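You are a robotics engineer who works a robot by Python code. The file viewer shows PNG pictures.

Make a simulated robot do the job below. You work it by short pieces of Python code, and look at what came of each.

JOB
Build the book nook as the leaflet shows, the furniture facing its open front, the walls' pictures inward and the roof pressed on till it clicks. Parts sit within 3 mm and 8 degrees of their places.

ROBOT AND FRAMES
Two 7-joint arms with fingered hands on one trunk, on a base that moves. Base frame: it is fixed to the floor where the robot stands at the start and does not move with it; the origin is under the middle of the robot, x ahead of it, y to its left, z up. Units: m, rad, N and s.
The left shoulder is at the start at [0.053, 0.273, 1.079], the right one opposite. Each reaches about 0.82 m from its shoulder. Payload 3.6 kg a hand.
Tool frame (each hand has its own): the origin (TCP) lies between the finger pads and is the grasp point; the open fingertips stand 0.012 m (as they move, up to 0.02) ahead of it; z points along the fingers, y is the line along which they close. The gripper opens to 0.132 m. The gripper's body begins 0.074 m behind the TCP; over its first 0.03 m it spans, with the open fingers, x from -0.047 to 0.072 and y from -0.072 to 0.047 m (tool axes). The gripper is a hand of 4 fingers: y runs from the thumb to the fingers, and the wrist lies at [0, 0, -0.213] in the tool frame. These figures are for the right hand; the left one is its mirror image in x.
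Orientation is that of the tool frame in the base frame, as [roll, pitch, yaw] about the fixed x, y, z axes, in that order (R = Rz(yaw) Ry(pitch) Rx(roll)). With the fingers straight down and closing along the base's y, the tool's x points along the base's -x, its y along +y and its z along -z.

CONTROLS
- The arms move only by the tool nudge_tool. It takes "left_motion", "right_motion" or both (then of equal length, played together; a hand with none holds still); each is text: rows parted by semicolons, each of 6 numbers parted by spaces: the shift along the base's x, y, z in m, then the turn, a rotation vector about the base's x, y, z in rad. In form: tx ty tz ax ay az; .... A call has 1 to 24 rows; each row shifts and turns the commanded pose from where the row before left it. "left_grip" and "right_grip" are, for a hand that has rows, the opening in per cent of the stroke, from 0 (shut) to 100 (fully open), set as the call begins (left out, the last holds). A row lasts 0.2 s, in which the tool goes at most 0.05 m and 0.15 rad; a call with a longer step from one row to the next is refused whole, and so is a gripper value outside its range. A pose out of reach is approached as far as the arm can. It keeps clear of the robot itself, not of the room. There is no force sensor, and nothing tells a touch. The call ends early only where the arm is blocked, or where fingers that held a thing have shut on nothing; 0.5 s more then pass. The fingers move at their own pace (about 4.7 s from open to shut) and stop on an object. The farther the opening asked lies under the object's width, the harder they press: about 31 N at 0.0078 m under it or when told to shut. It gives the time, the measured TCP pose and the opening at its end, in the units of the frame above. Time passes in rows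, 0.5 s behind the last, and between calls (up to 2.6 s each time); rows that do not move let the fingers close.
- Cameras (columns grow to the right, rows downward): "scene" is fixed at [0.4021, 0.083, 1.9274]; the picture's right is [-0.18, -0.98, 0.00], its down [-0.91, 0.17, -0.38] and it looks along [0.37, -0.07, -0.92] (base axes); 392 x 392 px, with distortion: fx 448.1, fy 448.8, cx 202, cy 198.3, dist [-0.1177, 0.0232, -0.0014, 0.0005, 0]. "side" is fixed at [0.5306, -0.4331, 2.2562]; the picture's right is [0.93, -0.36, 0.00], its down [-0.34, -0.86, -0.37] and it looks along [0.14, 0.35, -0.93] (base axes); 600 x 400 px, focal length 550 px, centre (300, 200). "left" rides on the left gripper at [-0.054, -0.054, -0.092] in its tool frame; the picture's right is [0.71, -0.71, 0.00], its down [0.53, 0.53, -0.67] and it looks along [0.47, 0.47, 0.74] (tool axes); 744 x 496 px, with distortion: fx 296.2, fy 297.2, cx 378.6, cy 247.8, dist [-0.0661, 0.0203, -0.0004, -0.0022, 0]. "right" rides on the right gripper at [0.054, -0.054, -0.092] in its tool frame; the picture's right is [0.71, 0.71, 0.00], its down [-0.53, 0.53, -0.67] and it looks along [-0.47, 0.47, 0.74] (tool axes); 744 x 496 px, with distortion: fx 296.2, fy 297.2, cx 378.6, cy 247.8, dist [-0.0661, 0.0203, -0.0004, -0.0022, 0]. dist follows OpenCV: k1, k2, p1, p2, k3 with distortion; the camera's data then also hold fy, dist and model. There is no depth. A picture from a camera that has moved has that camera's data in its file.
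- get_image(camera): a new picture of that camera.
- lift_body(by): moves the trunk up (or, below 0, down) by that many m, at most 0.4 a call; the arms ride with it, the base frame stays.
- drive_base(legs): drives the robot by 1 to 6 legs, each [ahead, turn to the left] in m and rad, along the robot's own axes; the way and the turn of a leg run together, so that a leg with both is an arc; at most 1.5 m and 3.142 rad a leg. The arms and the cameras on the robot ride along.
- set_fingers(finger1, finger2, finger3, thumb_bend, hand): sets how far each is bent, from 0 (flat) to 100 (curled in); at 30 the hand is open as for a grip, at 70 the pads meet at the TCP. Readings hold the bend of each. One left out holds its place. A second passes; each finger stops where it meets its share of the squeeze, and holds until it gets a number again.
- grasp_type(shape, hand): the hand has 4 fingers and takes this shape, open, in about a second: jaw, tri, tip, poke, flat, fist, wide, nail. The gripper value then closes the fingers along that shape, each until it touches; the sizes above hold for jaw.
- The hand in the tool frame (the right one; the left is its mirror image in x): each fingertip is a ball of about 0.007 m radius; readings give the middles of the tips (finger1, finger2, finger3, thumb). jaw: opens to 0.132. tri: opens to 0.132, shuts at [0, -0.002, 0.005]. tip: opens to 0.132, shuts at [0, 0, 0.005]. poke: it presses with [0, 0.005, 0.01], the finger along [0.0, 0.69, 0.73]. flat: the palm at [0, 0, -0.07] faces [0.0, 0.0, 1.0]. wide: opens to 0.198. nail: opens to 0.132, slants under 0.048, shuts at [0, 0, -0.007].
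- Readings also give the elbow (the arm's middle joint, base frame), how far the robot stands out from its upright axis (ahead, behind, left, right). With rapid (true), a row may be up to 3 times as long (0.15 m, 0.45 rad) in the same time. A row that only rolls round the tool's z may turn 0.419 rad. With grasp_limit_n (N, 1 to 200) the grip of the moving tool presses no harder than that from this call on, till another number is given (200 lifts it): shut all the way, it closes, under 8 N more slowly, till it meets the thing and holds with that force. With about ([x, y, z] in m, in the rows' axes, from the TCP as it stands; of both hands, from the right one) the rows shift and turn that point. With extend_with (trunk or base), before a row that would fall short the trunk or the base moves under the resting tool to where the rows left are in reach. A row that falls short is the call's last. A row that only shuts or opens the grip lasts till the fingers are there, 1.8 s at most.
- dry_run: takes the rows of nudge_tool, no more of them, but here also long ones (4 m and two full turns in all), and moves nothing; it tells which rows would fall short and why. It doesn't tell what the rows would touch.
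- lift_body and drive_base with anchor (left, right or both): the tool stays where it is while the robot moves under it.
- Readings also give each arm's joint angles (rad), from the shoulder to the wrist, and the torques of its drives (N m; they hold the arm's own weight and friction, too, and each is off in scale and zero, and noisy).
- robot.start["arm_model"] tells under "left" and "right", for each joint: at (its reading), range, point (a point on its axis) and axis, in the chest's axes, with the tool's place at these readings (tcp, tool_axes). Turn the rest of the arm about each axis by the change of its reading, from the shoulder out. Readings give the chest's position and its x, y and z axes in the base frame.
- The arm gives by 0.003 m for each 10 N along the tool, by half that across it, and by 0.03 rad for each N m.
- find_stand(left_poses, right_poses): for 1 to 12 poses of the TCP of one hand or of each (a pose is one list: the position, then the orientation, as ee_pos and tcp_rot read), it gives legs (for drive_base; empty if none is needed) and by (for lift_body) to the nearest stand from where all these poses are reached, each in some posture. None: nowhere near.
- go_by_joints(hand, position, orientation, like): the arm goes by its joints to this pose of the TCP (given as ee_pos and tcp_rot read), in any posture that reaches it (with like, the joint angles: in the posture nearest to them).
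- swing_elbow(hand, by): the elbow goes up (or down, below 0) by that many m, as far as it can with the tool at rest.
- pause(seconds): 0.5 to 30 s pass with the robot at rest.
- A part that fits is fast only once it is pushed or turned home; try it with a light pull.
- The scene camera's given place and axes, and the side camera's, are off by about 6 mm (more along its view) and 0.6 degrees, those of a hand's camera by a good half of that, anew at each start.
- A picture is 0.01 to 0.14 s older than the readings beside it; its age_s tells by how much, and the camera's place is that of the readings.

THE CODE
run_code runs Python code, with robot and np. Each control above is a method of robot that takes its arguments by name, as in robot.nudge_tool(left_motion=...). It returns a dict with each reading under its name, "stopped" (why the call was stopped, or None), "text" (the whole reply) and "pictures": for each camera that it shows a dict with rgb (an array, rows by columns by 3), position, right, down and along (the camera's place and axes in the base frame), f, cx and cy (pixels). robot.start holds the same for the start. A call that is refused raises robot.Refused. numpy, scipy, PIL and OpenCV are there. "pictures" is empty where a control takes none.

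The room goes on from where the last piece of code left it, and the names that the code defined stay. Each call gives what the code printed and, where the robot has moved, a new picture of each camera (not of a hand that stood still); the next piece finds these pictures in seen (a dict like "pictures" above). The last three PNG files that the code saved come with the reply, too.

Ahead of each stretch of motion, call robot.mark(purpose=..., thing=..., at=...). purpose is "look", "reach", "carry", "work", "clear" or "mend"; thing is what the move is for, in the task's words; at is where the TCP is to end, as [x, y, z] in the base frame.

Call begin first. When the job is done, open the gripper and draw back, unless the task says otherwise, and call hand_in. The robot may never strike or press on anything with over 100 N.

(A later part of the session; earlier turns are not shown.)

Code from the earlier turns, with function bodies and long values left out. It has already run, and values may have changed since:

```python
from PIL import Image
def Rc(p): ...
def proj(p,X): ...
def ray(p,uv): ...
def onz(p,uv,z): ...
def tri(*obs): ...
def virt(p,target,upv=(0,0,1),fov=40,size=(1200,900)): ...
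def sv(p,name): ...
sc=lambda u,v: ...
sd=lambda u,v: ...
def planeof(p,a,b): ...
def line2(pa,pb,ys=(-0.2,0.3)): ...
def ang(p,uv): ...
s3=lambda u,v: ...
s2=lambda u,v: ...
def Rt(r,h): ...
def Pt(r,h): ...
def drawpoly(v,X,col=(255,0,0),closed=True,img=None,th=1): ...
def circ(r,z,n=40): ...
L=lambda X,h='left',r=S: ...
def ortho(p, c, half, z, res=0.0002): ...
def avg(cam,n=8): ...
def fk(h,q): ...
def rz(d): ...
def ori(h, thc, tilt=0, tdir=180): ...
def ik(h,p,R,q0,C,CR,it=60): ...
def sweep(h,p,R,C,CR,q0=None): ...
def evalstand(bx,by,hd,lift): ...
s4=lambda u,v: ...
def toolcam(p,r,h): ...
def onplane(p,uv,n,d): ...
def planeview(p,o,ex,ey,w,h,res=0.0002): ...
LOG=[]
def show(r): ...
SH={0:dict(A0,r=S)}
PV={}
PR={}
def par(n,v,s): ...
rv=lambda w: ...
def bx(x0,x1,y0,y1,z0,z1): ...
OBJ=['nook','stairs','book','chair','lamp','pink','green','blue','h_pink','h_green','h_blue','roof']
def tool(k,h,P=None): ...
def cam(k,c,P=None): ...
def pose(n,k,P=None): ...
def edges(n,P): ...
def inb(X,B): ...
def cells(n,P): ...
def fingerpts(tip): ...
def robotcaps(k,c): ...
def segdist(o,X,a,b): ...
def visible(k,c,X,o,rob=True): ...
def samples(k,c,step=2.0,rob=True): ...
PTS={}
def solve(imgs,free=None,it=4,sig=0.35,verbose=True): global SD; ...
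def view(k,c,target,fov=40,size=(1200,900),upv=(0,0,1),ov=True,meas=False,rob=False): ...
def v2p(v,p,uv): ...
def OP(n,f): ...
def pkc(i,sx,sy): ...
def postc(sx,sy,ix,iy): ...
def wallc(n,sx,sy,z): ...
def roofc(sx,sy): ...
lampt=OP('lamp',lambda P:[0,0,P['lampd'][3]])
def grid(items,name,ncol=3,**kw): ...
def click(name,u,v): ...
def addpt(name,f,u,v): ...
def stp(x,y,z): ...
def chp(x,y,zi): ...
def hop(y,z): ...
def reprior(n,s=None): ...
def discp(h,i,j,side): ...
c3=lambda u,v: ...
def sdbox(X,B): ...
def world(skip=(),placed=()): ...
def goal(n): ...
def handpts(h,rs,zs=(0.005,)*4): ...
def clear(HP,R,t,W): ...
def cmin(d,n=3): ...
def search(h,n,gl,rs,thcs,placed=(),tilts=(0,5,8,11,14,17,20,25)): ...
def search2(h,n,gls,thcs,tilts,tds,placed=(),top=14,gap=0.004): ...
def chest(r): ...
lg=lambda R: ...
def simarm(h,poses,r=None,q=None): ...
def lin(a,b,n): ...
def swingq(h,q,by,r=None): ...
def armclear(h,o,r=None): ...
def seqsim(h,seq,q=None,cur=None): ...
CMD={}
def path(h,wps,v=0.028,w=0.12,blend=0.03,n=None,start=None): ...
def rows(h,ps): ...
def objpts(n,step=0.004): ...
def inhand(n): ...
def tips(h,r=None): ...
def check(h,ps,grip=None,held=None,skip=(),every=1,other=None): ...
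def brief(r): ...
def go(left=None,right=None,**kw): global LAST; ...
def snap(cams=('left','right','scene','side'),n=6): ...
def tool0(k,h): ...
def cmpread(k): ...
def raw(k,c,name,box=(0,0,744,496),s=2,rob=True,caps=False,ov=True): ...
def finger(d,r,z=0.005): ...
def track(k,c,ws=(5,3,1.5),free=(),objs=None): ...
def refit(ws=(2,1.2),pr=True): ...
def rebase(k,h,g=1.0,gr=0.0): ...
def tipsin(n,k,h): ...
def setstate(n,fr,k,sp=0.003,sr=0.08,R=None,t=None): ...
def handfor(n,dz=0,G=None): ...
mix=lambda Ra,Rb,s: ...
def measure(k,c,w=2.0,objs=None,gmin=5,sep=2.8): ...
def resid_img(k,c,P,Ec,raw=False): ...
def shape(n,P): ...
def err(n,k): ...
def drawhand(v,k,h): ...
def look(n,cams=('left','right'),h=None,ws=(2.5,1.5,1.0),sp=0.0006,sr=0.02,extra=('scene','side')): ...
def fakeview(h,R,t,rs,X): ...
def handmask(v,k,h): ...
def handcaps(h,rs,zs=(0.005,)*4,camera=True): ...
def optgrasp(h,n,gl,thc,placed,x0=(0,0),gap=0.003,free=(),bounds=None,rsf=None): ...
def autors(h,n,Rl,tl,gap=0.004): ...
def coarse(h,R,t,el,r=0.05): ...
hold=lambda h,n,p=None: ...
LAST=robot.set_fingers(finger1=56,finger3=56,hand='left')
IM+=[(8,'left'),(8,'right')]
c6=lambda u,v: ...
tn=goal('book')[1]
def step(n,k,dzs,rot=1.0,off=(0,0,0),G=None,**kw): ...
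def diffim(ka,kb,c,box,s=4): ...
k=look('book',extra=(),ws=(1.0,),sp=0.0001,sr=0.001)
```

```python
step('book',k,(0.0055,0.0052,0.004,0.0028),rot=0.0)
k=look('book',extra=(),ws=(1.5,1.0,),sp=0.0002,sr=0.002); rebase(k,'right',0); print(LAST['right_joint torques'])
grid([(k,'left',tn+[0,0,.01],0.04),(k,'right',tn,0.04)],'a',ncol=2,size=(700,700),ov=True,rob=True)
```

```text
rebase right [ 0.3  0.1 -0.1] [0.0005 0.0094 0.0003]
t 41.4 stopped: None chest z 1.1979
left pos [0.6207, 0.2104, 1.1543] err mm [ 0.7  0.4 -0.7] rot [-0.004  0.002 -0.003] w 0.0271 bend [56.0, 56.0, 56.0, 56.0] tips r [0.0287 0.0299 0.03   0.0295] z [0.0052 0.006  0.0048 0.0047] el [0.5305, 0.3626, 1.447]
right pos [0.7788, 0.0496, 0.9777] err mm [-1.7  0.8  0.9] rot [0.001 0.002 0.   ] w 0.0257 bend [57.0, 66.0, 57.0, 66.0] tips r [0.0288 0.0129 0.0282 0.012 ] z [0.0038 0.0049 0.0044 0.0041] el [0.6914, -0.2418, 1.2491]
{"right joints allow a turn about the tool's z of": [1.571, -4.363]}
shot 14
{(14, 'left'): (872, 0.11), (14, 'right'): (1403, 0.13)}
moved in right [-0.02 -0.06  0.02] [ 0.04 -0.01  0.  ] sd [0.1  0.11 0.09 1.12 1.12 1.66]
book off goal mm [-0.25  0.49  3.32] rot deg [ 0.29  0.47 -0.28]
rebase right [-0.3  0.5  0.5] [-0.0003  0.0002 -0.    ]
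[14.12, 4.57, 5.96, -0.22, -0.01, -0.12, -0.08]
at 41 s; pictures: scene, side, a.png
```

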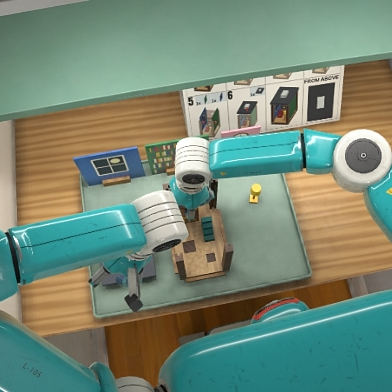

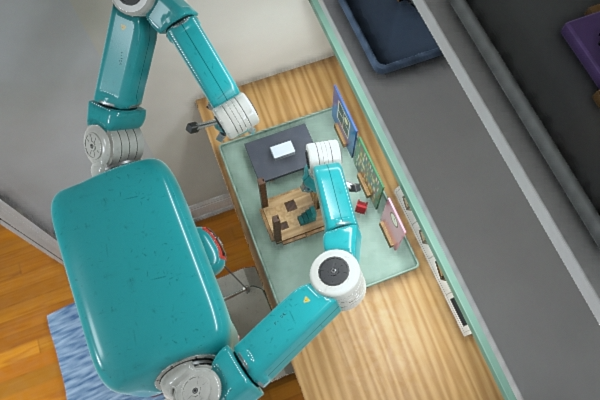

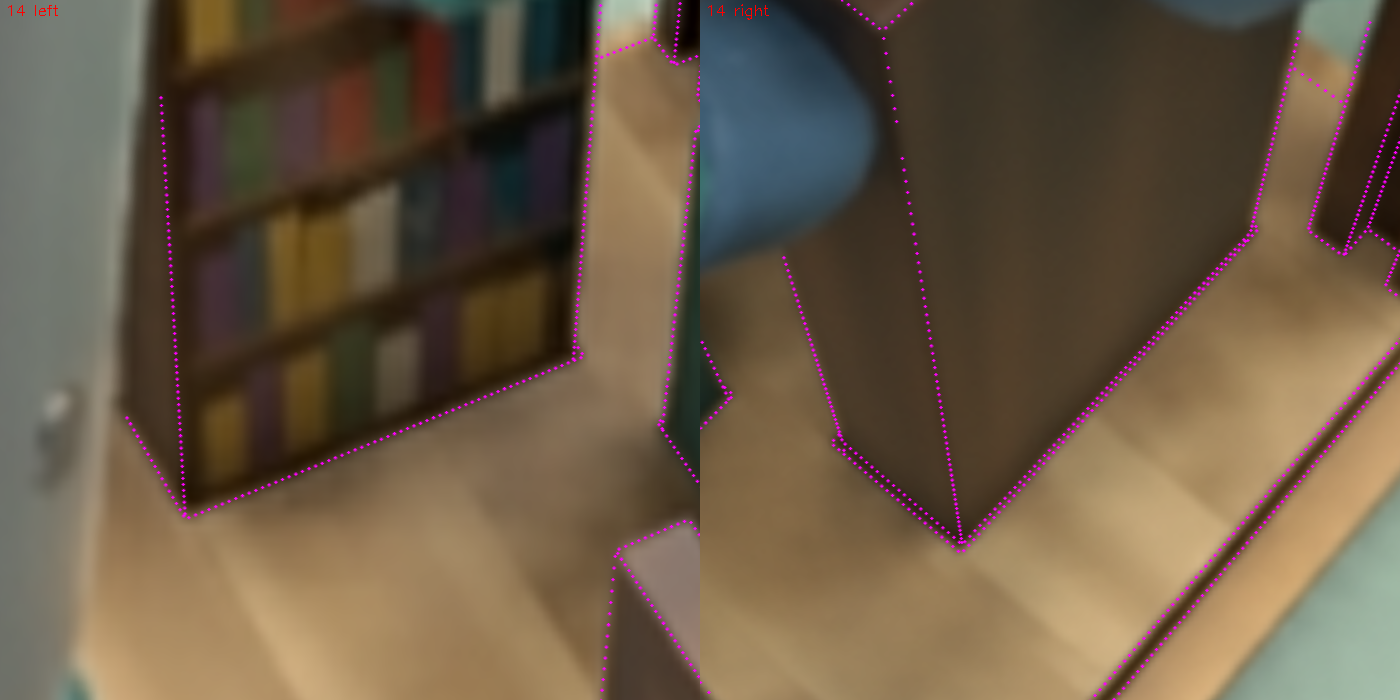

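```python
R,t=CMD['right']; go(right=[(R,t+[0,0,-z]) for z in (0.0015,0.0032)])
k=look('book',extra=(),ws=(1.5,1.0,),sp=0.0002,sr=0.002); rebase(k,'right',1,0.5)
setstate('book','world',k)
def graspposes(h,n,gl,thc,tl,td):
    Ro,to=pose(n,None); Rg=ori(h,thc,tl,td); tg=to+Ro@gl-Rg[:,2]*0.005
    Rn,tn=goal(n); R2=Rn@Ro.T@Rg; return Rg,tg,R2,tn+Rn@gl-R2[:,2]*0.005
for tl in (12,14,16,18,20):
    Rg,tg,R2,t2=graspposes('right','lamp',[0,0,0.064],-60.3,tl,31)
    print(tl,cmin(clear(handpts('right',[0.025]*4),R2,t2,world(('lamp',)))))
Rg,tg,R2,t2=graspposes('right','lamp',[0,0,0.064],-60.3,19,31)
R,t=CMD['right']
ps=hold('right',4)+path('right',[(R,t+[0,0,0.03]),(R,t+[-0.015,-0.008,0.055]),(mix(R,Rg,0.1),(0.735,-0.01,1.06)),(mix(R,Rg,0.6),(0.76,-0.09,1.03)),(Rg,tg+[0,0,0.05]),(Rg,tg)],v=0.02,blend=0.018)
check('right',ps,grip=42)
print(robot.dry_run(right_motion=rows('right',ps))['text'])
```

```text
t 42.3 stopped: None chest z 1.1979
left pos [0.6207, 0.2103, 1.1543] err mm [ 0.7  0.3 -0.7] rot [-0.004  0.002 -0.003] w 0.0271 bend [56.0, 56.0, 56.0, 56.0] tips r [0.0287 0.0299 0.03   0.0295] z [0.0052 0.006  0.0048 0.0047] el [0.5305, 0.3626, 1.447]
right pos [0.7803, 0.0486, 0.9742] err mm [-0.2 -0.2  0.6] rot [0.001 0.002 0.   ] w 0.0257 bend [57.0, 66.0, 57.0, 66.0] tips r [0.0288 0.0129 0.0282 0.012 ] z [0.0038 0.0049 0.0044 0.0041] el [0.6937, -0.2467, 1.2458]
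{"right joints allow a turn about the tool's z of": [1.571, -4.363]}
shot 15
{(15, 'left'): (867, 0.11), (15, 'right'): (1490, 0.16)}
moved in right [ 0.16  0.03 -0.1 ] [-0.04  0.07 -0.02] sd [0.1  0.11 0.09 1.12 1.15 1.67]
book off goal mm [ 0.24  0.13 -0.11] rot deg [ 0.25  0.49 -0.25]
rebase right [0.2 0.2 0.2] [ 0.0003 -0.0001  0.0001]
12 [('nook', 3.1), ('stairs', 32.2), ('book', 37.6)]
14 [('nook', 6.1), ('stairs', 31.2), ('book', 36.7)]
16 [('nook', 9.1), ('stairs', 30.1), ('book', 36.0)]
18 [('nook', 12.2), ('stairs', 28.9), ('book', 35.2)]
20 [('nook', 13.5), ('stairs', 27.8), ('book', 34.5)]
0 [0.781 0.049 0.974] el [ 0.689 -0.241  1.243] [('book', -1.6), ('nook', 4.1), ('stairs', 31.6)] 
1 [0.781 0.049 0.974] el [ 0.689 -0.241  1.243] [('book', 1.1), ('nook', 4.1), ('stairs', 31.4)] 
2 [0.781 0.049 0.974] el [ 0.689 -0.241  1.243] [('book', 2.4), ('nook', 4.1), ('stairs', 31.4)] 
3 [0.781 0.049 0.974] el [ 0.689 -0.241  1.243] [('book', 2.4), ('nook', 4.1), ('stairs', 31.4)] 
4 [0.781 0.049 0.981] el [ 0.689 -0.242  1.247] [('book', 2.4), ('nook', 4.4), ('stairs', 37.5)] 
5 [0.78  0.049 0.996] el [ 0.689 -0.244  1.256] [('nook', 5.4), ('book', 6.7), ('stairs', 50.0)] 
6 [0.774 0.046 1.013] el [ 0.689 -0.249  1.268] [('nook', 10.7), ('book', 22.7), ('shelf', 55.6)] 
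7 [0.765 0.038 1.028] el [ 0.69  -0.26   1.279] [('nook', 19.6), ('book', 39.0), ('shelf', 56.8)] 
8 [0.756 0.026 1.038] el [ 0.692 -0.273  1.289] [('nook', 24.5), ('book', 48.3), ('shelf', 60.7)] 
9 [0.748 0.011 1.047] el [ 0.694 -0.288  1.297] [('nook', 12.3), ('book', 58.4), ('shelf', 65.7)] 
10 [ 0.74  -0.004  1.055] el [ 0.695 -0.302  1.304] [('nook', 11.5), ('book', 69.8), ('shelf', 70.0)] 
11 [ 0.739 -0.02   1.055] el [ 0.696 -0.313  1.306] [('nook', 12.4), ('shelf', 66.7), ('book', 72.6)] 
12 [ 0.744 -0.038  1.05 ] el [ 0.698 -0.322  1.302] [('nook', 13.8), ('shelf', 56.4), ('fore', 68.6)] 
13 [ 0.749 -0.055  1.043] el [ 0.699 -0.33   1.298] [('nook', 28.6), ('shelf', 45.9), ('fore', 58.1)] 
14 [ 0.754 -0.072  1.037] el [ 0.701 -0.338  1.294] [('nook', 22.9), ('shelf', 36.4), ('fore', 48.6)] 
15 [ 0.762 -0.088  1.029] el [ 0.702 -0.342  1.288] [('nook', 15.1), ('shelf', 27.7), ('fore', 39.9)] 
16 [ 0.772 -0.099  1.018] el [ 0.704 -0.34   1.279] [('nook', 11.4), ('shelf', 21.7), ('fore', 34.0)] 
17 [ 0.785 -0.107  1.006] el [ 0.706 -0.334  1.268] [('nook', 19.3), ('shelf', 23.2), ('fore', 35.4)] 
18 [ 0.797 -0.115  0.994] el [ 0.707 -0.326  1.257] [('nook', 28.5), ('shelf', 33.1), ('lamp', 35.4)] 
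19 [ 0.804 -0.12   0.979] el [ 0.707 -0.321  1.245] [('lamp', 25.6), ('nook', 35.5), ('pink', 44.3)] 
20 [ 0.805 -0.121  0.96 ] el [ 0.708 -0.318  1.234] [('lamp', 16.5), ('nook', 36.8), ('pink', 41.6)] 
21 [ 0.805 -0.121  0.945] el [ 0.708 -0.316  1.225] [('lamp', 16.0), ('pink', 35.4), ('nook', 36.8)] 
22 [ 0.805 -0.121  0.937] el [ 0.708 -0.315  1.22 ] [('lamp', 15.6), ('pink', 33.8), ('nook', 36.8)] 
q [ 1.62  0.33 -1.65  1.08 -1.19  1.55  1.31] q7 range 1.31 1.54 q6 max 1.6 q3 min -1.65
every row is in reach
right fingertips at the last pose, as now bent (base frame): [[0.796, -0.15, 0.941], [0.79, -0.119, 0.936], [0.809, -0.096, 0.927], [0.814, -0.126, 0.931]]
at 42 s; pictures: scene, right, side
```

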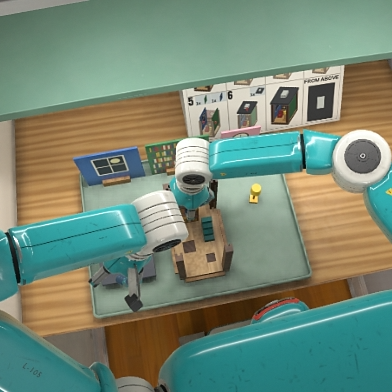

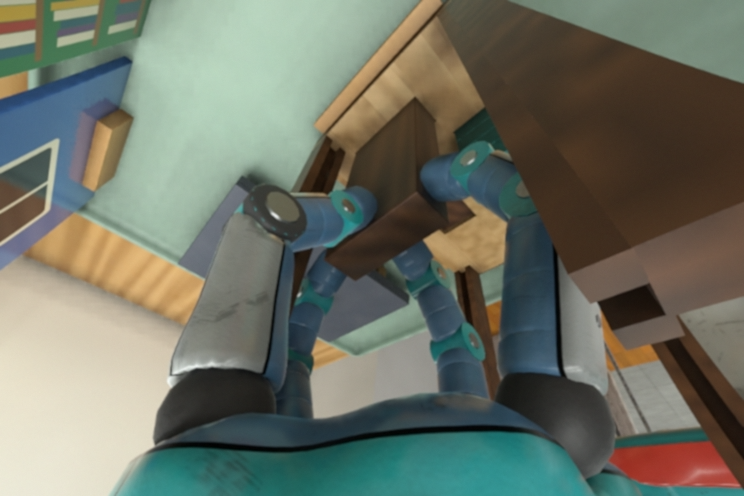

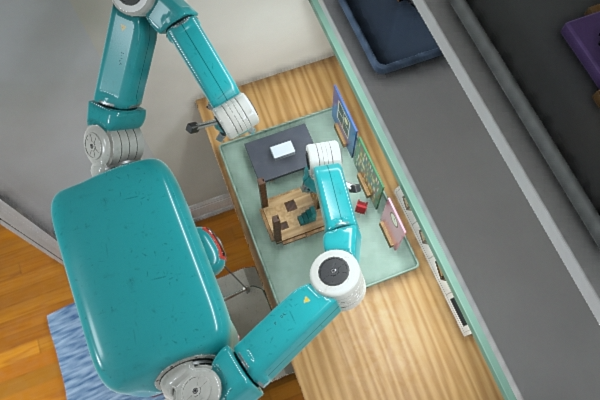

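```python
robot.mark(purpose="clear",thing="bookcase",at=[0.74,0.015,1.04])
LAST=robot.set_fingers(finger1=52,finger3=52,finger2=58,thumb_bend=58,hand='right'); brief(LAST)
p1=path('right',[(R,t+[-0.001,0,0.028]),(R,t+[-0.015,-0.008,0.05]),(mix(R,Rg,0.05),(0.74,0.015,1.04))],v=0.02,blend=0.016)
check('right',p1)
go(right=p1)
p2=path('right',[(mix(R,Rg,0.15),(0.728,-0.025,1.045)),(mix(R,Rg,0.6),(0.745,-0.095,1.025)),(Rg,tg+[0,0,0.045]),(Rg,tg)],v=0.02,blend=0.022)
check('right',p2,grip=27,every=2)
robot.mark(purpose="reach",thing="lamp",at=list(tg))
go(right=p2,right_grip=27)
k=look('book',ws=(1.5,1)); rebase(k,'right',0); print(tipsin('lamp',k,'right'))
raw(k,'right','a',caps=True)
```

```text
t 43.6 stopped: None chest z 1.1979
left pos [0.6207, 0.2103, 1.1544] err mm [ 0.7  0.3 -0.6] rot [-0.004  0.002 -0.003] w 0.0271 bend [56.0, 56.0, 56.0, 56.0] tips r [0.0287 0.0299 0.03   0.0295] z [0.0052 0.006  0.0048 0.0047] el [0.5305, 0.3626, 1.447]
right pos [0.7799, 0.0485, 0.974] err mm [-0.8 -0.6  0.1] rot [0.001 0.002 0.   ] w 0.0314 bend [52.0, 57.0, 52.0, 57.0] tips r [0.0371 0.0282 0.037  0.0283] z [0.0059 0.006  0.005  0.0051] el [0.6937, -0.2467, 1.2458]
0 [0.78  0.049 0.981] el [ 0.689 -0.242  1.247] [('book', 4.6), ('nook', 4.6), ('stairs', 35.0)] 
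1 [0.779 0.049 0.994] el [ 0.689 -0.244  1.255] [('nook', 5.9), ('book', 6.2), ('stairs', 46.2)] 
2 [0.774 0.046 1.01 ] el [ 0.689 -0.249  1.266] [('nook', 11.2), ('book', 19.1), ('shelf', 57.7)] 
3 [0.764 0.039 1.023] el [ 0.691 -0.259  1.277] [('nook', 20.7), ('book', 32.1), ('shelf', 59.8)] 
4 [0.753 0.028 1.032] el [ 0.692 -0.271  1.285] [('nook', 26.8), ('book', 40.5), ('shelf', 66.0)] 
5 [0.744 0.019 1.037] el [ 0.693 -0.28   1.292] [('nook', 20.2), ('book', 46.1), ('shelf', 71.9)] 
6 [0.74  0.015 1.04 ] el [ 0.694 -0.285  1.295] [('nook', 19.1), ('book', 49.4), ('shelf', 75.1)] 
q [ 1.85  0.3  -1.48  1.44 -1.29  1.31  1.53] q7 range 1.37 1.53 q6 max 1.31 q3 min -1.53
t 45.4 stopped: None chest z 1.1979
left pos [0.6206, 0.2102, 1.1544] err mm [ 0.6  0.2 -0.6] rot [-0.004  0.002 -0.003] w 0.0271 bend [56.0, 56.0, 56.0, 56.0] tips r [0.0287 0.0299 0.03   0.0295] z [0.0052 0.006  0.0048 0.0047] el [0.5305, 0.3626, 1.447]
right pos [0.7395, 0.0144, 1.0413] err mm [-0.5 -0.6  1.3] rot [ 0.001 -0.008  0.005] w 0.0314 bend [52.0, 57.0, 52.0, 57.0] tips r [0.0371 0.0274 0.037  0.0283] z [0.0059 0.0048 0.005  0.0051] el [0.6962, -0.2878, 1.2946]
{"right joints allow a turn about the tool's z of": [1.745, -4.538]}
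0 [0.738 0.008 1.041] el [ 0.694 -0.291  1.296] [('nook', 17.1), ('book', 52.2), ('shelf', 75.9)] 
2 [ 0.731 -0.025  1.043] el [ 0.697 -0.317  1.301] [('nook', 19.7), ('book', 66.4), ('shelf', 76.0)] 
4 [ 0.737 -0.061  1.035] el [ 0.7   -0.338  1.297] [('nook', 37.3), ('shelf', 59.8), ('fore', 72.0)] 
6 [ 0.75  -0.093  1.022] el [ 0.702 -0.349  1.287] [('nook', 28.7), ('shelf', 40.7), ('fore', 52.9)] 
8 [ 0.777 -0.109  1.002] el [ 0.706 -0.339  1.269] [('nook', 27.2), ('shelf', 30.3), ('fore', 42.5)] 
10 [ 0.801 -0.119  0.977] el [ 0.707 -0.322  1.246] [('lamp', 18.9), ('nook', 38.9), ('shelf', 50.6)] 
12 [ 0.805 -0.121  0.945] el [ 0.708 -0.315  1.225] [('lamp', 6.3), ('pink', 35.5), ('nook', 39.2)] 
13 [ 0.805 -0.121  0.937] el [ 0.707 -0.314  1.221] [('lamp', 6.3), ('pink', 33.8), ('nook', 39.1)] 
q [ 1.62  0.32 -1.65  1.08 -1.18  1.55  1.31] q7 range 1.31 1.58 q6 max 1.59 q3 min -1.65
t 48.6 stopped: None chest z 1.1979
left pos [0.6208, 0.2103, 1.1544] err mm [ 0.8  0.3 -0.6] rot [-0.004  0.002 -0.003] w 0.0271 bend [56.0, 56.0, 56.0, 56.0] tips r [0.0287 0.0299 0.03   0.0295] z [0.0052 0.006  0.0048 0.0047] el [0.5305, 0.3626, 1.447]
right pos [0.804, -0.1215, 0.9386] err mm [-0.8 -0.6  1.1] rot [ 0.002 -0.002  0.003] w 0.0349 bend [59.0, 60.0, 59.0, 60.0] tips r [0.0238 0.0244 0.0233 0.0241] z [0.0056 0.0052 0.0045 0.0052] el [0.708, -0.3196, 1.2222]
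{"right joints allow a turn about the tool's z of": [1.745, -4.363]}
shot 16
{(16, 'left'): (1116, 0.1), (16, 'right'): (864, 0.19)}
moved in world [-0.06  0.06 -0.02] [-0.06 -0.31  0.02] sd [0.49 0.35 0.5  5.15 6.11 8.3 ]
book off goal mm [ 0.18  0.18 -0.13] rot deg [ 0.19  0.18 -0.24]
rebase right [ 0.1 -1.2  0.5] [ 0.0016 -0.0008  0.0031]
[[ 0.0009 -0.0244  0.0695]
 [-0.0234 -0.0006  0.0698]
 [-0.0008  0.0216  0.0596]
 [ 0.0238 -0.0018  0.0589]]
at 49 s; pictures: scene, right, side, a.png
```

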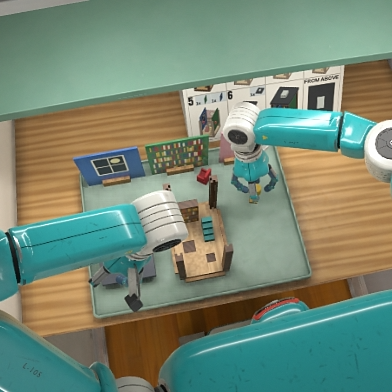

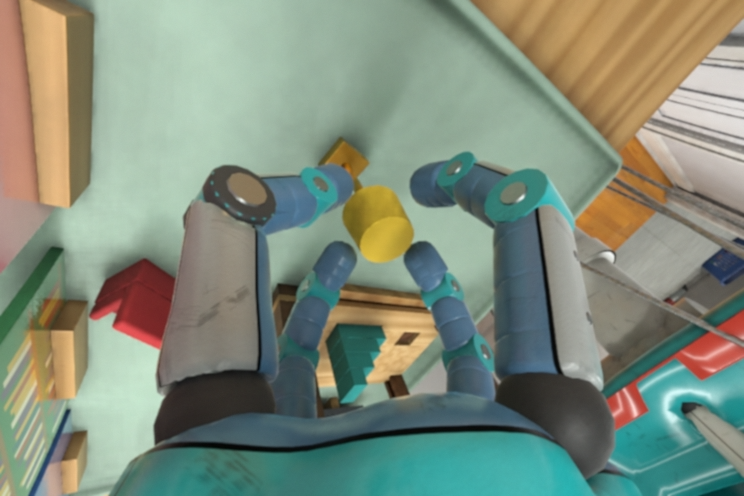

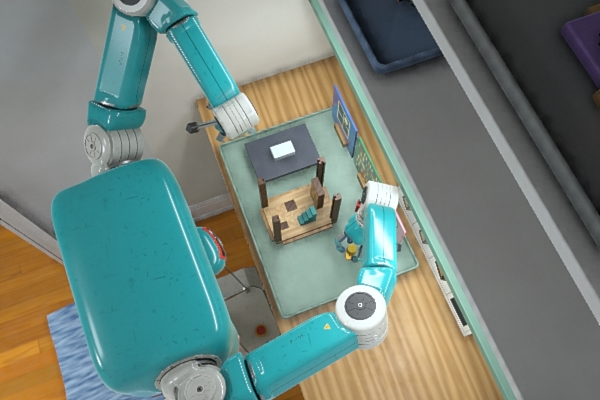

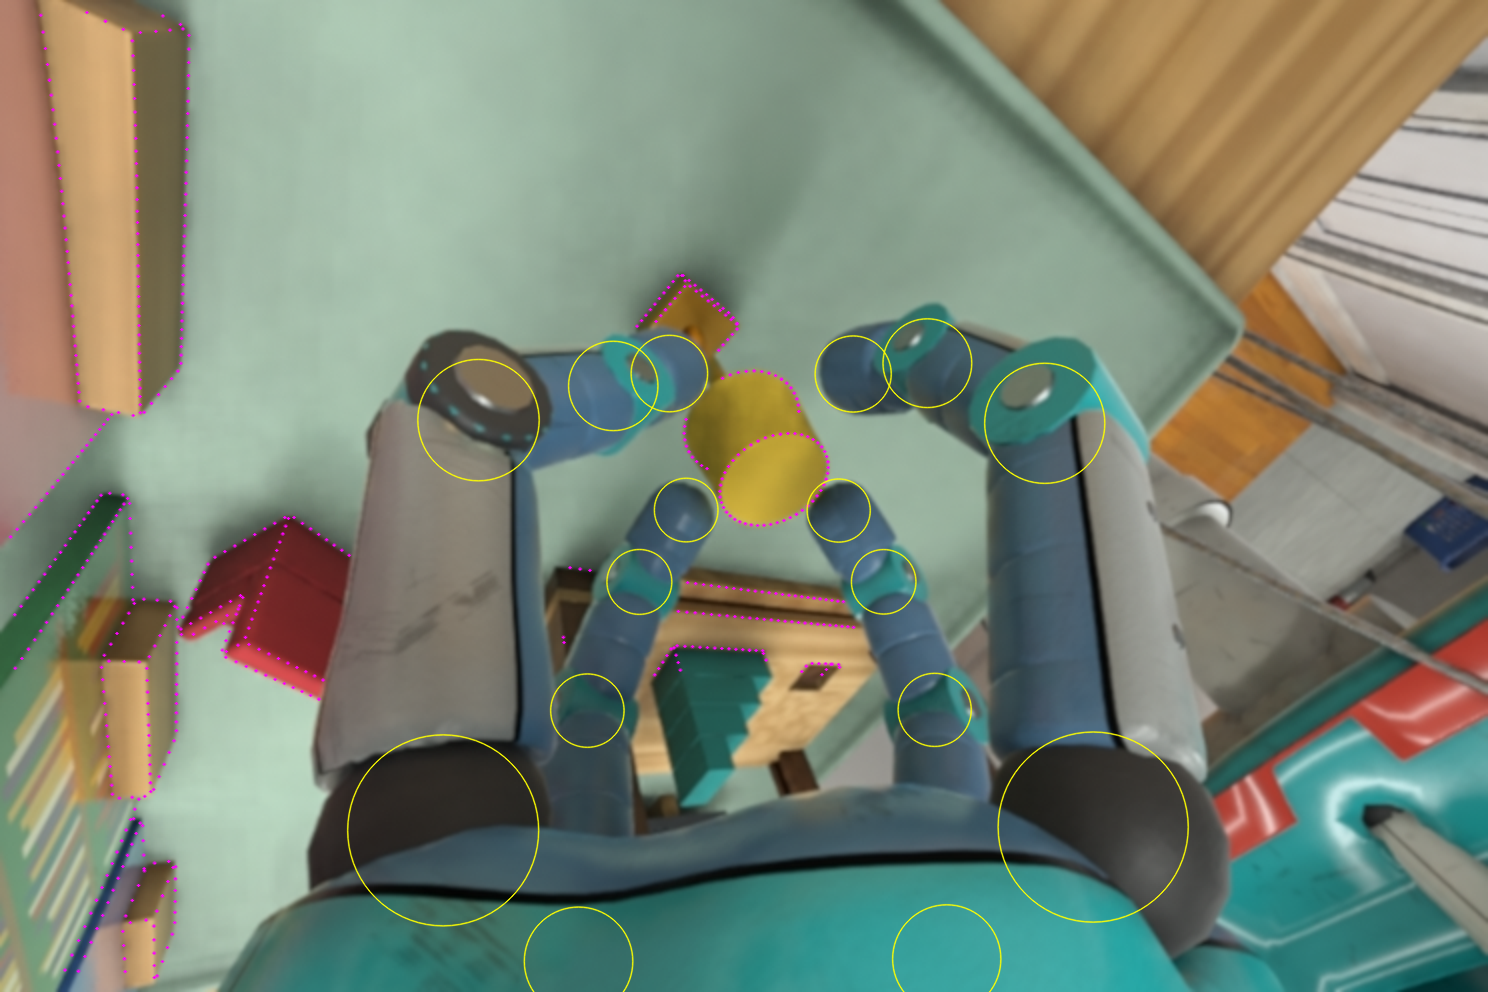

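```python
IM+=[(16,'right')]; refit((1.5,1.2),pr=False)
for n in('zm','nook','chair','chaird','lamp','lampd','m_right','walld','green','pink'): print(n,PV[n])
rebase(k,'right',1,0); Rg,tg,R2,t2=graspposes('right','lamp',[0,0,0.064],-60.3,19,31); Ro,to=pose('lamp',None)
go(right=hold('right',5,(Rg,tg)),right_grip=0)
def grabbed(n,h,ws=(5,3,1.5,1)):
    k=snap(); track(k,h,(4,2,1.2),objs=[o for o in OBJ if o!=n]); nm=setstate(n,h,k); track(k,h,ws,free=[nm]); print('shift',((PV[nm]-PR[nm][0])[:3]*1000).round(1),np.degrees(PV[nm][3:]).round(1)); print(tipsin(n,k,h)); return k
k=grabbed('lamp','right')
raw(k,'right','a',box=(250,100,500,320),s=5)
```

```text
{(0, 'scene'): (662, 0.11), (0, 'side'): (406, 0.1), (0, 'right'): (348, 0.08), (1, 'left'): (1032, 0.1), (1, 'right'): (849, 0.08), (2, 'left'): (1042, 0.22), (3, 'left'): (751, 0.19), (5, 'left'): (1934, 0.11), (5, 'right'): (820, 0.09), (8, 'left'): (1152, 0.1), (8, 'right'): (1455, 0.1), (16, 'right'): (869, 0.15)}
zm [0.8688]
nook [0.7226 0.0356 0.    ]
chair [ 0.8841 -0.0102  4.0341]
chaird [0.0137 0.0138 0.0451 0.0177 0.0269 0.0062 0.0037]
lamp [ 0.8034 -0.1217 -0.2698]
lampd [0.0099 0.0078 0.0539 0.0739 0.0111]
m_right [-0.0012  0.0023  0.0039  0.0024  0.0041 -0.0007]
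walld [0.0024 0.0467 0.0736 0.1586]
green [ 0.9226  0.0455 -0.0016 -0.0286]
pink [ 0.9227 -0.1044  0.0004 -0.0289]
rebase right [ 0.  -1.1  0.5] [ 0.002  -0.0012  0.003 ]
t 49.9 stopped: None chest z 1.1979
left pos [0.6207, 0.2103, 1.1543] err mm [ 0.7  0.3 -0.7] rot [-0.004  0.002 -0.003] w 0.0271 bend [56.0, 56.0, 56.0, 56.0] tips r [0.0287 0.0299 0.03   0.0295] z [0.0052 0.006  0.0048 0.0047] el [0.5305, 0.3626, 1.447]
right pos [0.8046, -0.1207, 0.9387] err mm [-0.2  0.2  1.2] rot [ 0.002 -0.002  0.003] w 0.0209 bend [64.0, 65.0, 66.0, 64.0] tips r [0.0169 0.0159 0.0158 0.0153] z [0.0055 0.0032 0.0032 0.0036] el [0.7093, -0.3213, 1.2216]
{"right joints allow a turn about the tool's z of": [1.745, -4.363]}
shot 17
shift [3.5 4.8 1.1] [-3.4  2.6  0.8]
[[ 0.0012 -0.0159  0.0656]
 [-0.0143  0.0014  0.0673]
 [ 0.0011  0.0167  0.0617]
 [ 0.0164  0.0014  0.0616]]
at 50 s; pictures: scene, right, side, a.png
```

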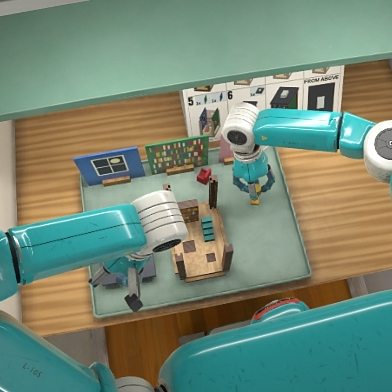

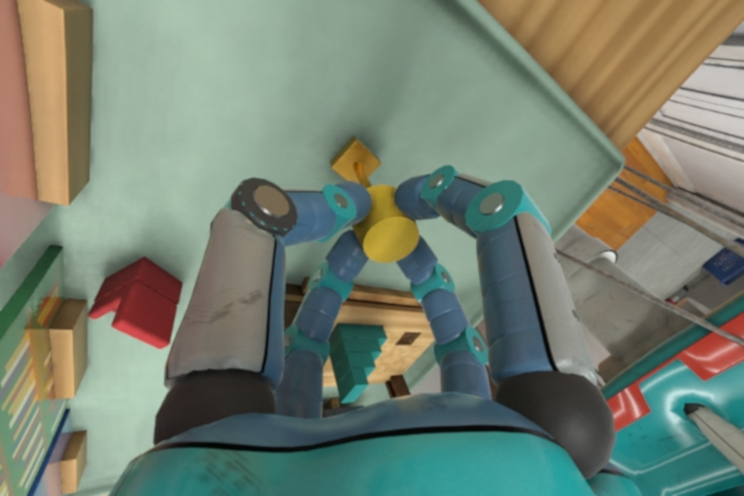

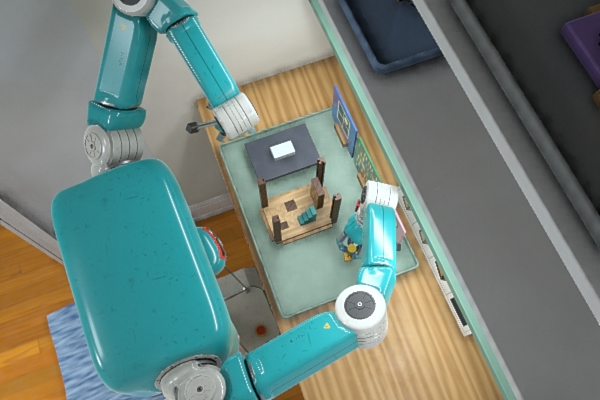

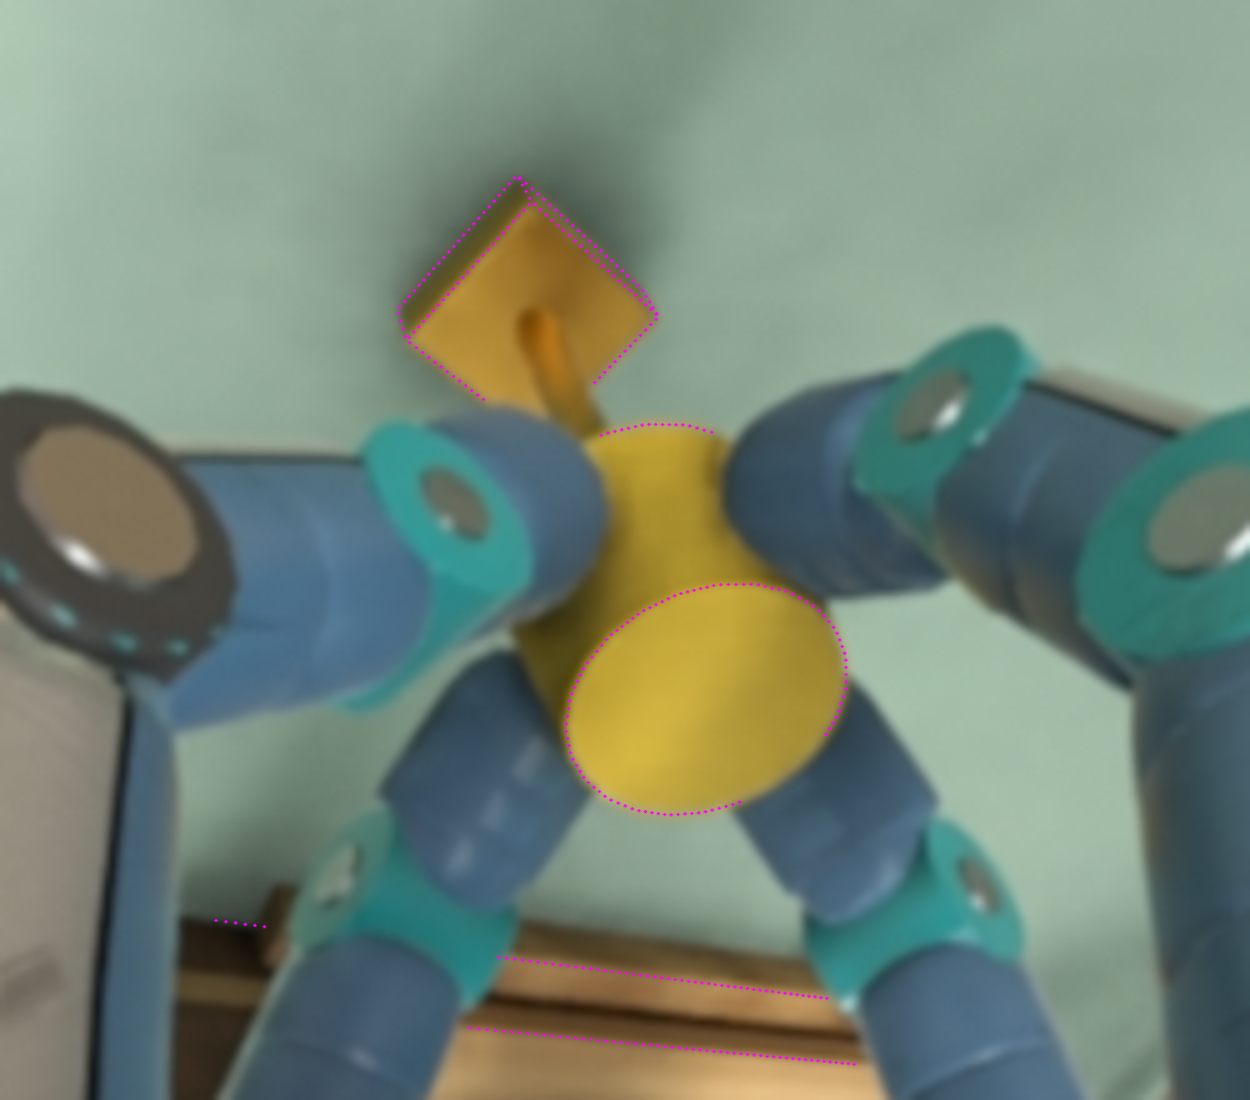

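```python
rebase(k,'right',0.6,0.5); Rg,tg=CMD['right']; R2,t2=handfor('lamp'); print(t2,np.degrees(np.arccos(-R2[2,2])))
ps=path('right',[(Rg,tg+[-0.003,0,0.03]),(mix(Rg,R2,0.4),(0.745,-0.095,1.0)),(mix(Rg,R2,0.8),(0.712,-0.03,1.015)),(R2,t2+[0.015,0,0.058]),(R2,t2+[0.001,0.001,0.04]),(R2,t2+[0,0,0.02])],v=0.018,blend=0.018)
check('right',ps,held='lamp')
```

```text
rebase right [-0.2  0.3 -0.5] [ 0.0031 -0.003   0.0035]
[0.6745 0.0154 0.9475] 14.575849575708988
0 [ 0.804 -0.121  0.944] el [ 0.708 -0.316  1.224] [('pink', 35.7), ('nook', 38.8), ('table', 61.1)] [('table', 6.8), ('nook', 87.5)]
1 [ 0.802 -0.12   0.957] el [ 0.708 -0.319  1.233] [('nook', 38.8), ('pink', 41.9), ('leaflet', 69.3)] [('table', 19.5), ('nook', 87.0)]
2 [ 0.794 -0.117  0.97 ] el [ 0.708 -0.322  1.242] [('nook', 35.4), ('pink', 52.8), ('shelf', 58.6)] [('table', 32.6), ('nook', 84.0)]
3 [ 0.781 -0.111  0.979] el [ 0.707 -0.324  1.25 ] [('nook', 30.4), ('shelf', 51.2), ('fore', 60.1)] [('table', 41.9), ('nook', 79.3)]
4 [ 0.767 -0.105  0.987] el [ 0.706 -0.325  1.258] [('nook', 25.9), ('shelf', 48.2), ('fore', 59.7)] [('table', 50.2), ('nook', 76.4)]
5 [ 0.753 -0.098  0.995] el [ 0.705 -0.324  1.265] [('nook', 24.5), ('shelf', 48.6), ('fore', 60.9)] [('table', 58.1), ('nook', 75.5)]
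6 [ 0.742 -0.087  1.001] el [ 0.704 -0.317  1.269] [('nook', 24.0), ('shelf', 52.0), ('fore', 64.2)] [('table', 64.1), ('nook', 72.7)]
7 [ 0.734 -0.073  1.005] el [ 0.702 -0.306  1.272] [('nook', 23.8), ('shelf', 56.5), ('book', 65.8)] [('stairs', 64.1), ('nook', 66.9)]
8 [ 0.726 -0.057  1.009] el [ 0.7   -0.292  1.273] [('nook', 26.4), ('shelf', 61.8), ('book', 62.7)] [('stairs', 49.9), ('nook', 61.9)]
9 [ 0.718 -0.042  1.012] el [ 0.696 -0.279  1.275] [('nook', 21.7), ('book', 62.2), ('shelf', 68.0)] [('stairs', 38.7), ('nook', 54.3)]
10 [ 0.71  -0.027  1.013] el [ 0.693 -0.265  1.275] [('nook', 14.9), ('book', 63.5), ('stairs', 70.3)] [('stairs', 32.0), ('nook', 45.2)]
11 [ 0.703 -0.011  1.011] el [ 0.689 -0.25   1.273] [('nook', 7.1), ('book', 56.6), ('stairs', 67.5)] [('stairs', 31.2), ('nook', 37.3)]
12 [0.695 0.004 1.007] el [ 0.684 -0.236  1.27 ] [('nook', 10.4), ('book', 52.4), ('stairs', 67.1)] [('nook', 30.1), ('stairs', 35.9)]
13 [0.686 0.013 1.   ] el [ 0.681 -0.227  1.265] [('nook', 15.0), ('book', 50.7), ('arm', 57.7)] [('nook', 23.3), ('stairs', 36.9)]
14 [0.678 0.016 0.987] el [ 0.68  -0.224  1.259] [('nook', 16.6), ('book', 47.2), ('arm', 54.6)] [('nook', 18.3), ('stairs', 34.0)]
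15 [0.675 0.016 0.974] el [ 0.681 -0.223  1.252] [('nook', 14.3), ('book', 44.5), ('stairs', 54.0)] [('nook', 15.5), ('stairs', 31.3)]
16 [0.675 0.015 0.967] el [ 0.681 -0.222  1.248] [('nook', 10.0), ('book', 42.8), ('stairs', 49.3)] [('nook', 15.0), ('stairs', 30.4)]
q [ 1.79  0.06 -1.56  1.28 -1.19  1.48  1.52] q7 range 1.32 1.52 q6 max 1.58 q3 min -1.64
at 50 s; pictures: none, as the robot has not moved
```

```python
ps=path('right',[(Rg,tg+[-0.003,0,0.03]),(mix(Rg,R2,0.4),(0.742,-0.095,1.005)),(mix(Rg,R2,0.8),(0.705,-0.03,1.027)),(R2,t2+[0.01,0,0.068]),(R2,t2+[0.001,0.001,0.045]),(R2,t2+[0,0,0.014])],v=0.018,blend=0.018)
check('right',ps,held='lamp',every=2)
robot.mark(purpose="carry",thing="lamp",at=list(t2))
k0=k; go(right=ps)
k=look('lamp',ws=(3,1.5,1),sp=0.001,sr=0.01); rebase(k,'right',0); tn=goal('lamp')[1]
grid([(k,'left',tn+[0,0,.02],0.04),(k,'right',tn+[0,0,.02],0.04)],'a',ncol=2,size=(800,800),ov=True,rob=True); sv(diffim(k0,k,'right',(310,120,450,280),5),'b.png')
```

```text
0 [ 0.804 -0.121  0.944] el [ 0.708 -0.316  1.225] [('pink', 35.7), ('nook', 38.8), ('table', 61.2)] [('table', 6.8), ('nook', 87.5)]
2 [ 0.794 -0.117  0.97 ] el [ 0.708 -0.322  1.243] [('nook', 35.7), ('pink', 53.4), ('shelf', 58.0)] [('table', 33.3), ('nook', 84.1)]
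4 [ 0.767 -0.106  0.989] el [ 0.706 -0.326  1.259] [('nook', 27.2), ('shelf', 46.4), ('fore', 58.0)] [('table', 52.1), ('nook', 77.1)]
6 [ 0.741 -0.09   1.005] el [ 0.704 -0.321  1.272] [('nook', 29.0), ('shelf', 49.3), ('fore', 61.6)] [('table', 68.5), ('nook', 75.6)]
8 [ 0.723 -0.062  1.016] el [ 0.7   -0.298  1.279] [('nook', 33.1), ('shelf', 59.4), ('book', 71.2)] [('stairs', 56.1), ('nook', 65.3)]
10 [ 0.707 -0.032  1.024] el [ 0.693 -0.272  1.282] [('nook', 14.8), ('shelf', 73.6), ('book', 73.9)] [('nook', 41.7), ('stairs', 43.2)]
12 [ 0.692 -0.001  1.02 ] el [ 0.685 -0.242  1.278] [('nook', 5.3), ('book', 64.5), ('arm', 69.5)] [('nook', 26.7), ('stairs', 45.1)]
14 [0.679 0.016 0.999] el [ 0.68  -0.225  1.266] [('nook', 16.7), ('arm', 51.0), ('book', 54.8)] [('nook', 18.6), ('stairs', 42.4)]
16 [0.675 0.016 0.968] el [ 0.681 -0.222  1.249] [('nook', 10.6), ('book', 42.7), ('stairs', 49.7)] [('nook', 15.4), ('stairs', 30.3)]
17 [0.675 0.015 0.961] el [ 0.681 -0.222  1.245] [('nook', 8.2), ('book', 41.7), ('stairs', 44.9)] [('nook', 9.0), ('table', 25.0)]
q [ 1.78  0.06 -1.57  1.28 -1.2   1.47  1.51] q7 range 1.32 1.51 q6 max 1.58 q3 min -1.64
t 54.0 stopped: None chest z 1.2
left pos [0.6207, 0.2103, 1.1544] err mm [ 0.7  0.3 -0.6] rot [-0.004  0.002 -0.003] w 0.0271 bend [56.0, 56.0, 56.0, 56.0] tips r [0.0287 0.0299 0.03   0.0295] z [0.0052 0.006  0.0048 0.0047] el [0.5329, 0.3603, 1.4457]
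right pos [0.6746, 0.0157, 0.9618] err mm [0.1 0.3 0.3] rot [-0.003 -0.003  0.   ] w 0.0208 bend [65.0, 65.0, 67.0, 64.0] tips r [0.0158 0.0159 0.0127 0.014 ] z [0.0052 0.0032 0.0042 0.0032] el [0.68, -0.2189, 1.2521]
{"right joints allow a turn about the tool's z of": [0.873, -4.538]}
shot 18
{(18, 'left'): (607, 0.11), (18, 'right'): (1175, 0.21)}
moved in right [1.54 0.92 2.78] [-0.37  2.04  0.38] sd [0.17 0.13 0.12 2.58 3.11 8.9 ]
lamp off goal mm [-1.42 -1.93 11.33] rot deg [-2.13  0.04 -0.11]
rebase right [-0.4  0.2 -0.4] [-0.0007 -0.0042 -0.0003]
at 54 s; pictures: scene, right, side, a.png, b.png
```

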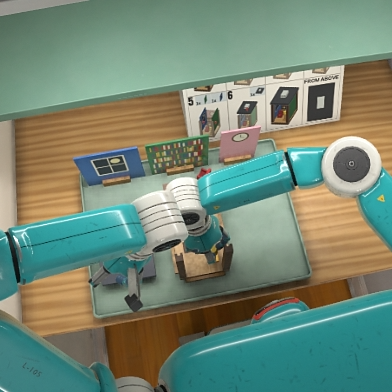

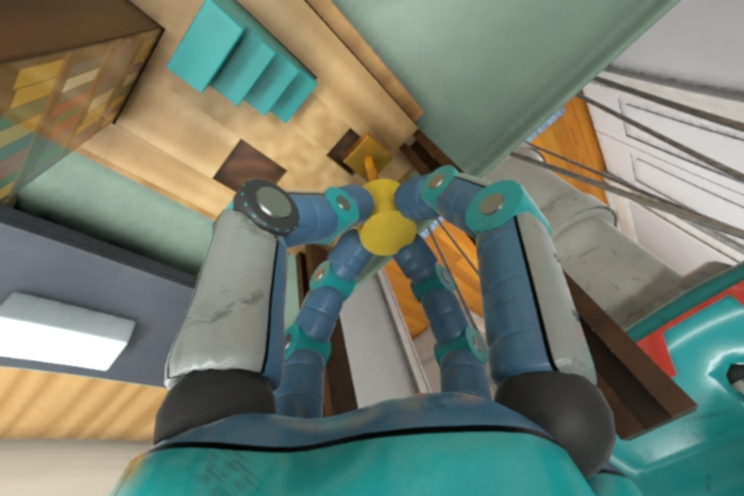

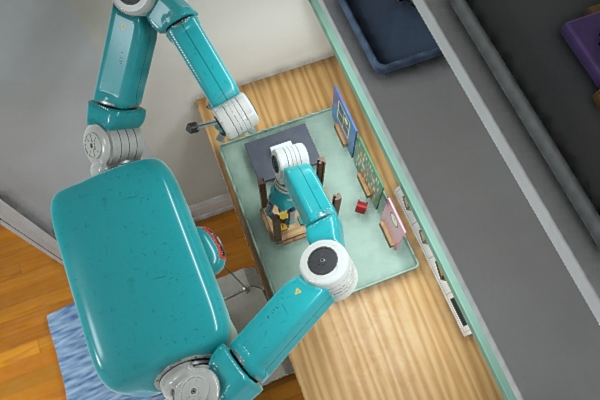

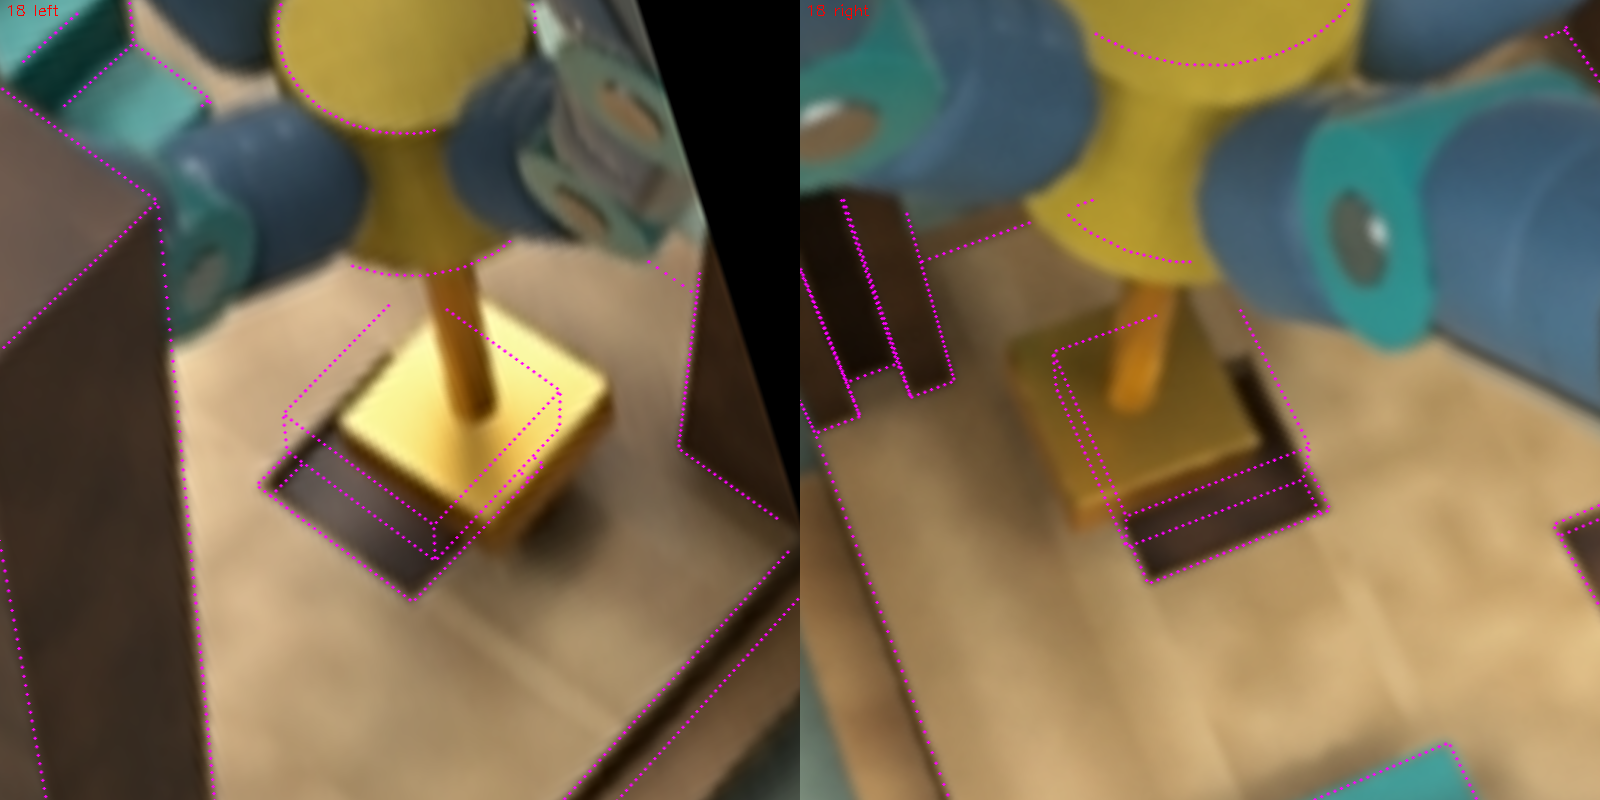

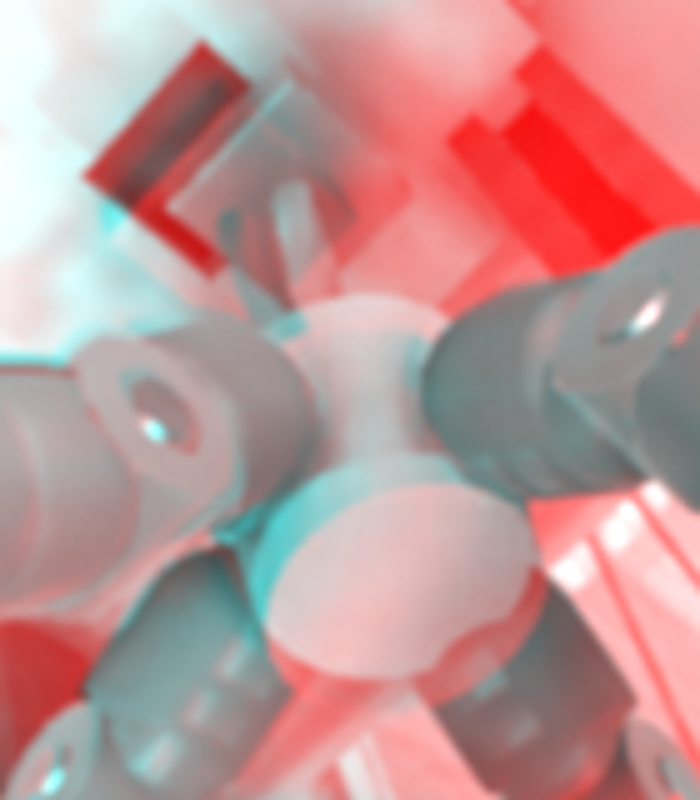

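```python
lp=lambda x,y:OP('lamp',lambda P:[x*P['lampd'][0],y*P['lampd'][0],P['lampd'][1]])
for f,u,v in [(lp(-1,1),494,521),(lp(1,1),338,421),(lp(-1,-1),607,382),(lp(1,-1),1075,500),(lp(1,1),1261,441),(lp(-1,-1),1008,347)]: addpt('a',f,u,v)
PTS[k,'right'].append((lampt,np.array([387,231.])))
nm=setstate('lamp','right',k,0.01,0.2); ii=[(k,'left'),(k,'right')]
for kk,c in ii: measure(kk,c,1.2,[o for o in OBJ if o!='lamp'])
solve(ii,[nm],3)
for kc in ii: PTS.pop(kc)
for w in (2,1.5,1):
    for kk,c in ii: measure(kk,c,w,sep=2.4)
    solve(ii,[nm],2)
err('lamp',k); print(SD[nm]); print(tipsin('lamp',k,'right')); print('lean in hand',np.degrees(np.arccos(-inhand('lamp')[0][2,2])))
grid([(k,'left',tn+[0,0,.04],0.045),(k,'right',tn+[0,0,.04],0.04)],'a',ncol=2,size=(800,800),ov=True,rob=True)
W=world(('lamp',)); HP=handpts('right',[0.024]*4); Rl,tl=inhand('lamp'); Rh,th=tool(k,'right')
for f in (0,0.25,0.5,0.75,1):
    R=mix(Rh,goal('lamp')[0]@Rl.T,f); t=tn-R@tl; print(f,np.degrees(lg(R@Rl)).round(1),t,[cmin(clear(HP,R,t+[0,0,dz],W),1) for dz in (0,0.002,0.004,0.006)])
```

```text
{(18, 'left'): (576, 0.11), (18, 'right'): (1155, 0.2)}
{(18, 'left'): (624, 0.12), (18, 'right'): (1358, 0.21)}
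{(18, 'left'): (622, 0.11), (18, 'right'): (1349, 0.2)}
{(18, 'left'): (623, 0.11), (18, 'right'): (1289, 0.19)}
lamp off goal mm [-5.38 -6.32 10.05] rot deg [-4.98  4.08  0.11]
[0.0001 0.0001 0.0001 0.0014 0.0016 0.0077]
[[ 0.0023 -0.0142  0.0685]
 [-0.0143  0.0018  0.0704]
 [ 0.0014  0.0142  0.0666]
 [ 0.0154  0.0019  0.0676]]
lean in hand 8.007996566095168
0 [-5.   4.1  0.1] [0.6795 0.0219 0.951 ] [[('nook', 12.8)], [('nook', 12.8)], [('nook', 12.9)], [('nook', 12.9)]]
0.25 [-3.7  3.1  0.1] [0.6782 0.0203 0.9513] [[('nook', 11.8)], [('nook', 11.8)], [('nook', 11.8)], [('nook', 11.8)]]
0.5 [-2.5  2.   0.1] [0.677  0.0187 0.9515] [[('nook', 7.5)], [('nook', 7.5)], [('nook', 7.5)], [('nook', 7.5)]]
0.75 [-1.2  1.   0. ] [0.6757 0.0172 0.9517] [[('nook', 3.3)], [('nook', 3.3)], [('nook', 3.3)], [('nook', 3.3)]]
1 [-0.  0.  0.] [0.6744 0.0156 0.9518] [[('nook', -0.8)], [('nook', -0.8)], [('nook', -0.8)], [('nook', -0.8)]]
at 54 s; pictures: a.png
```

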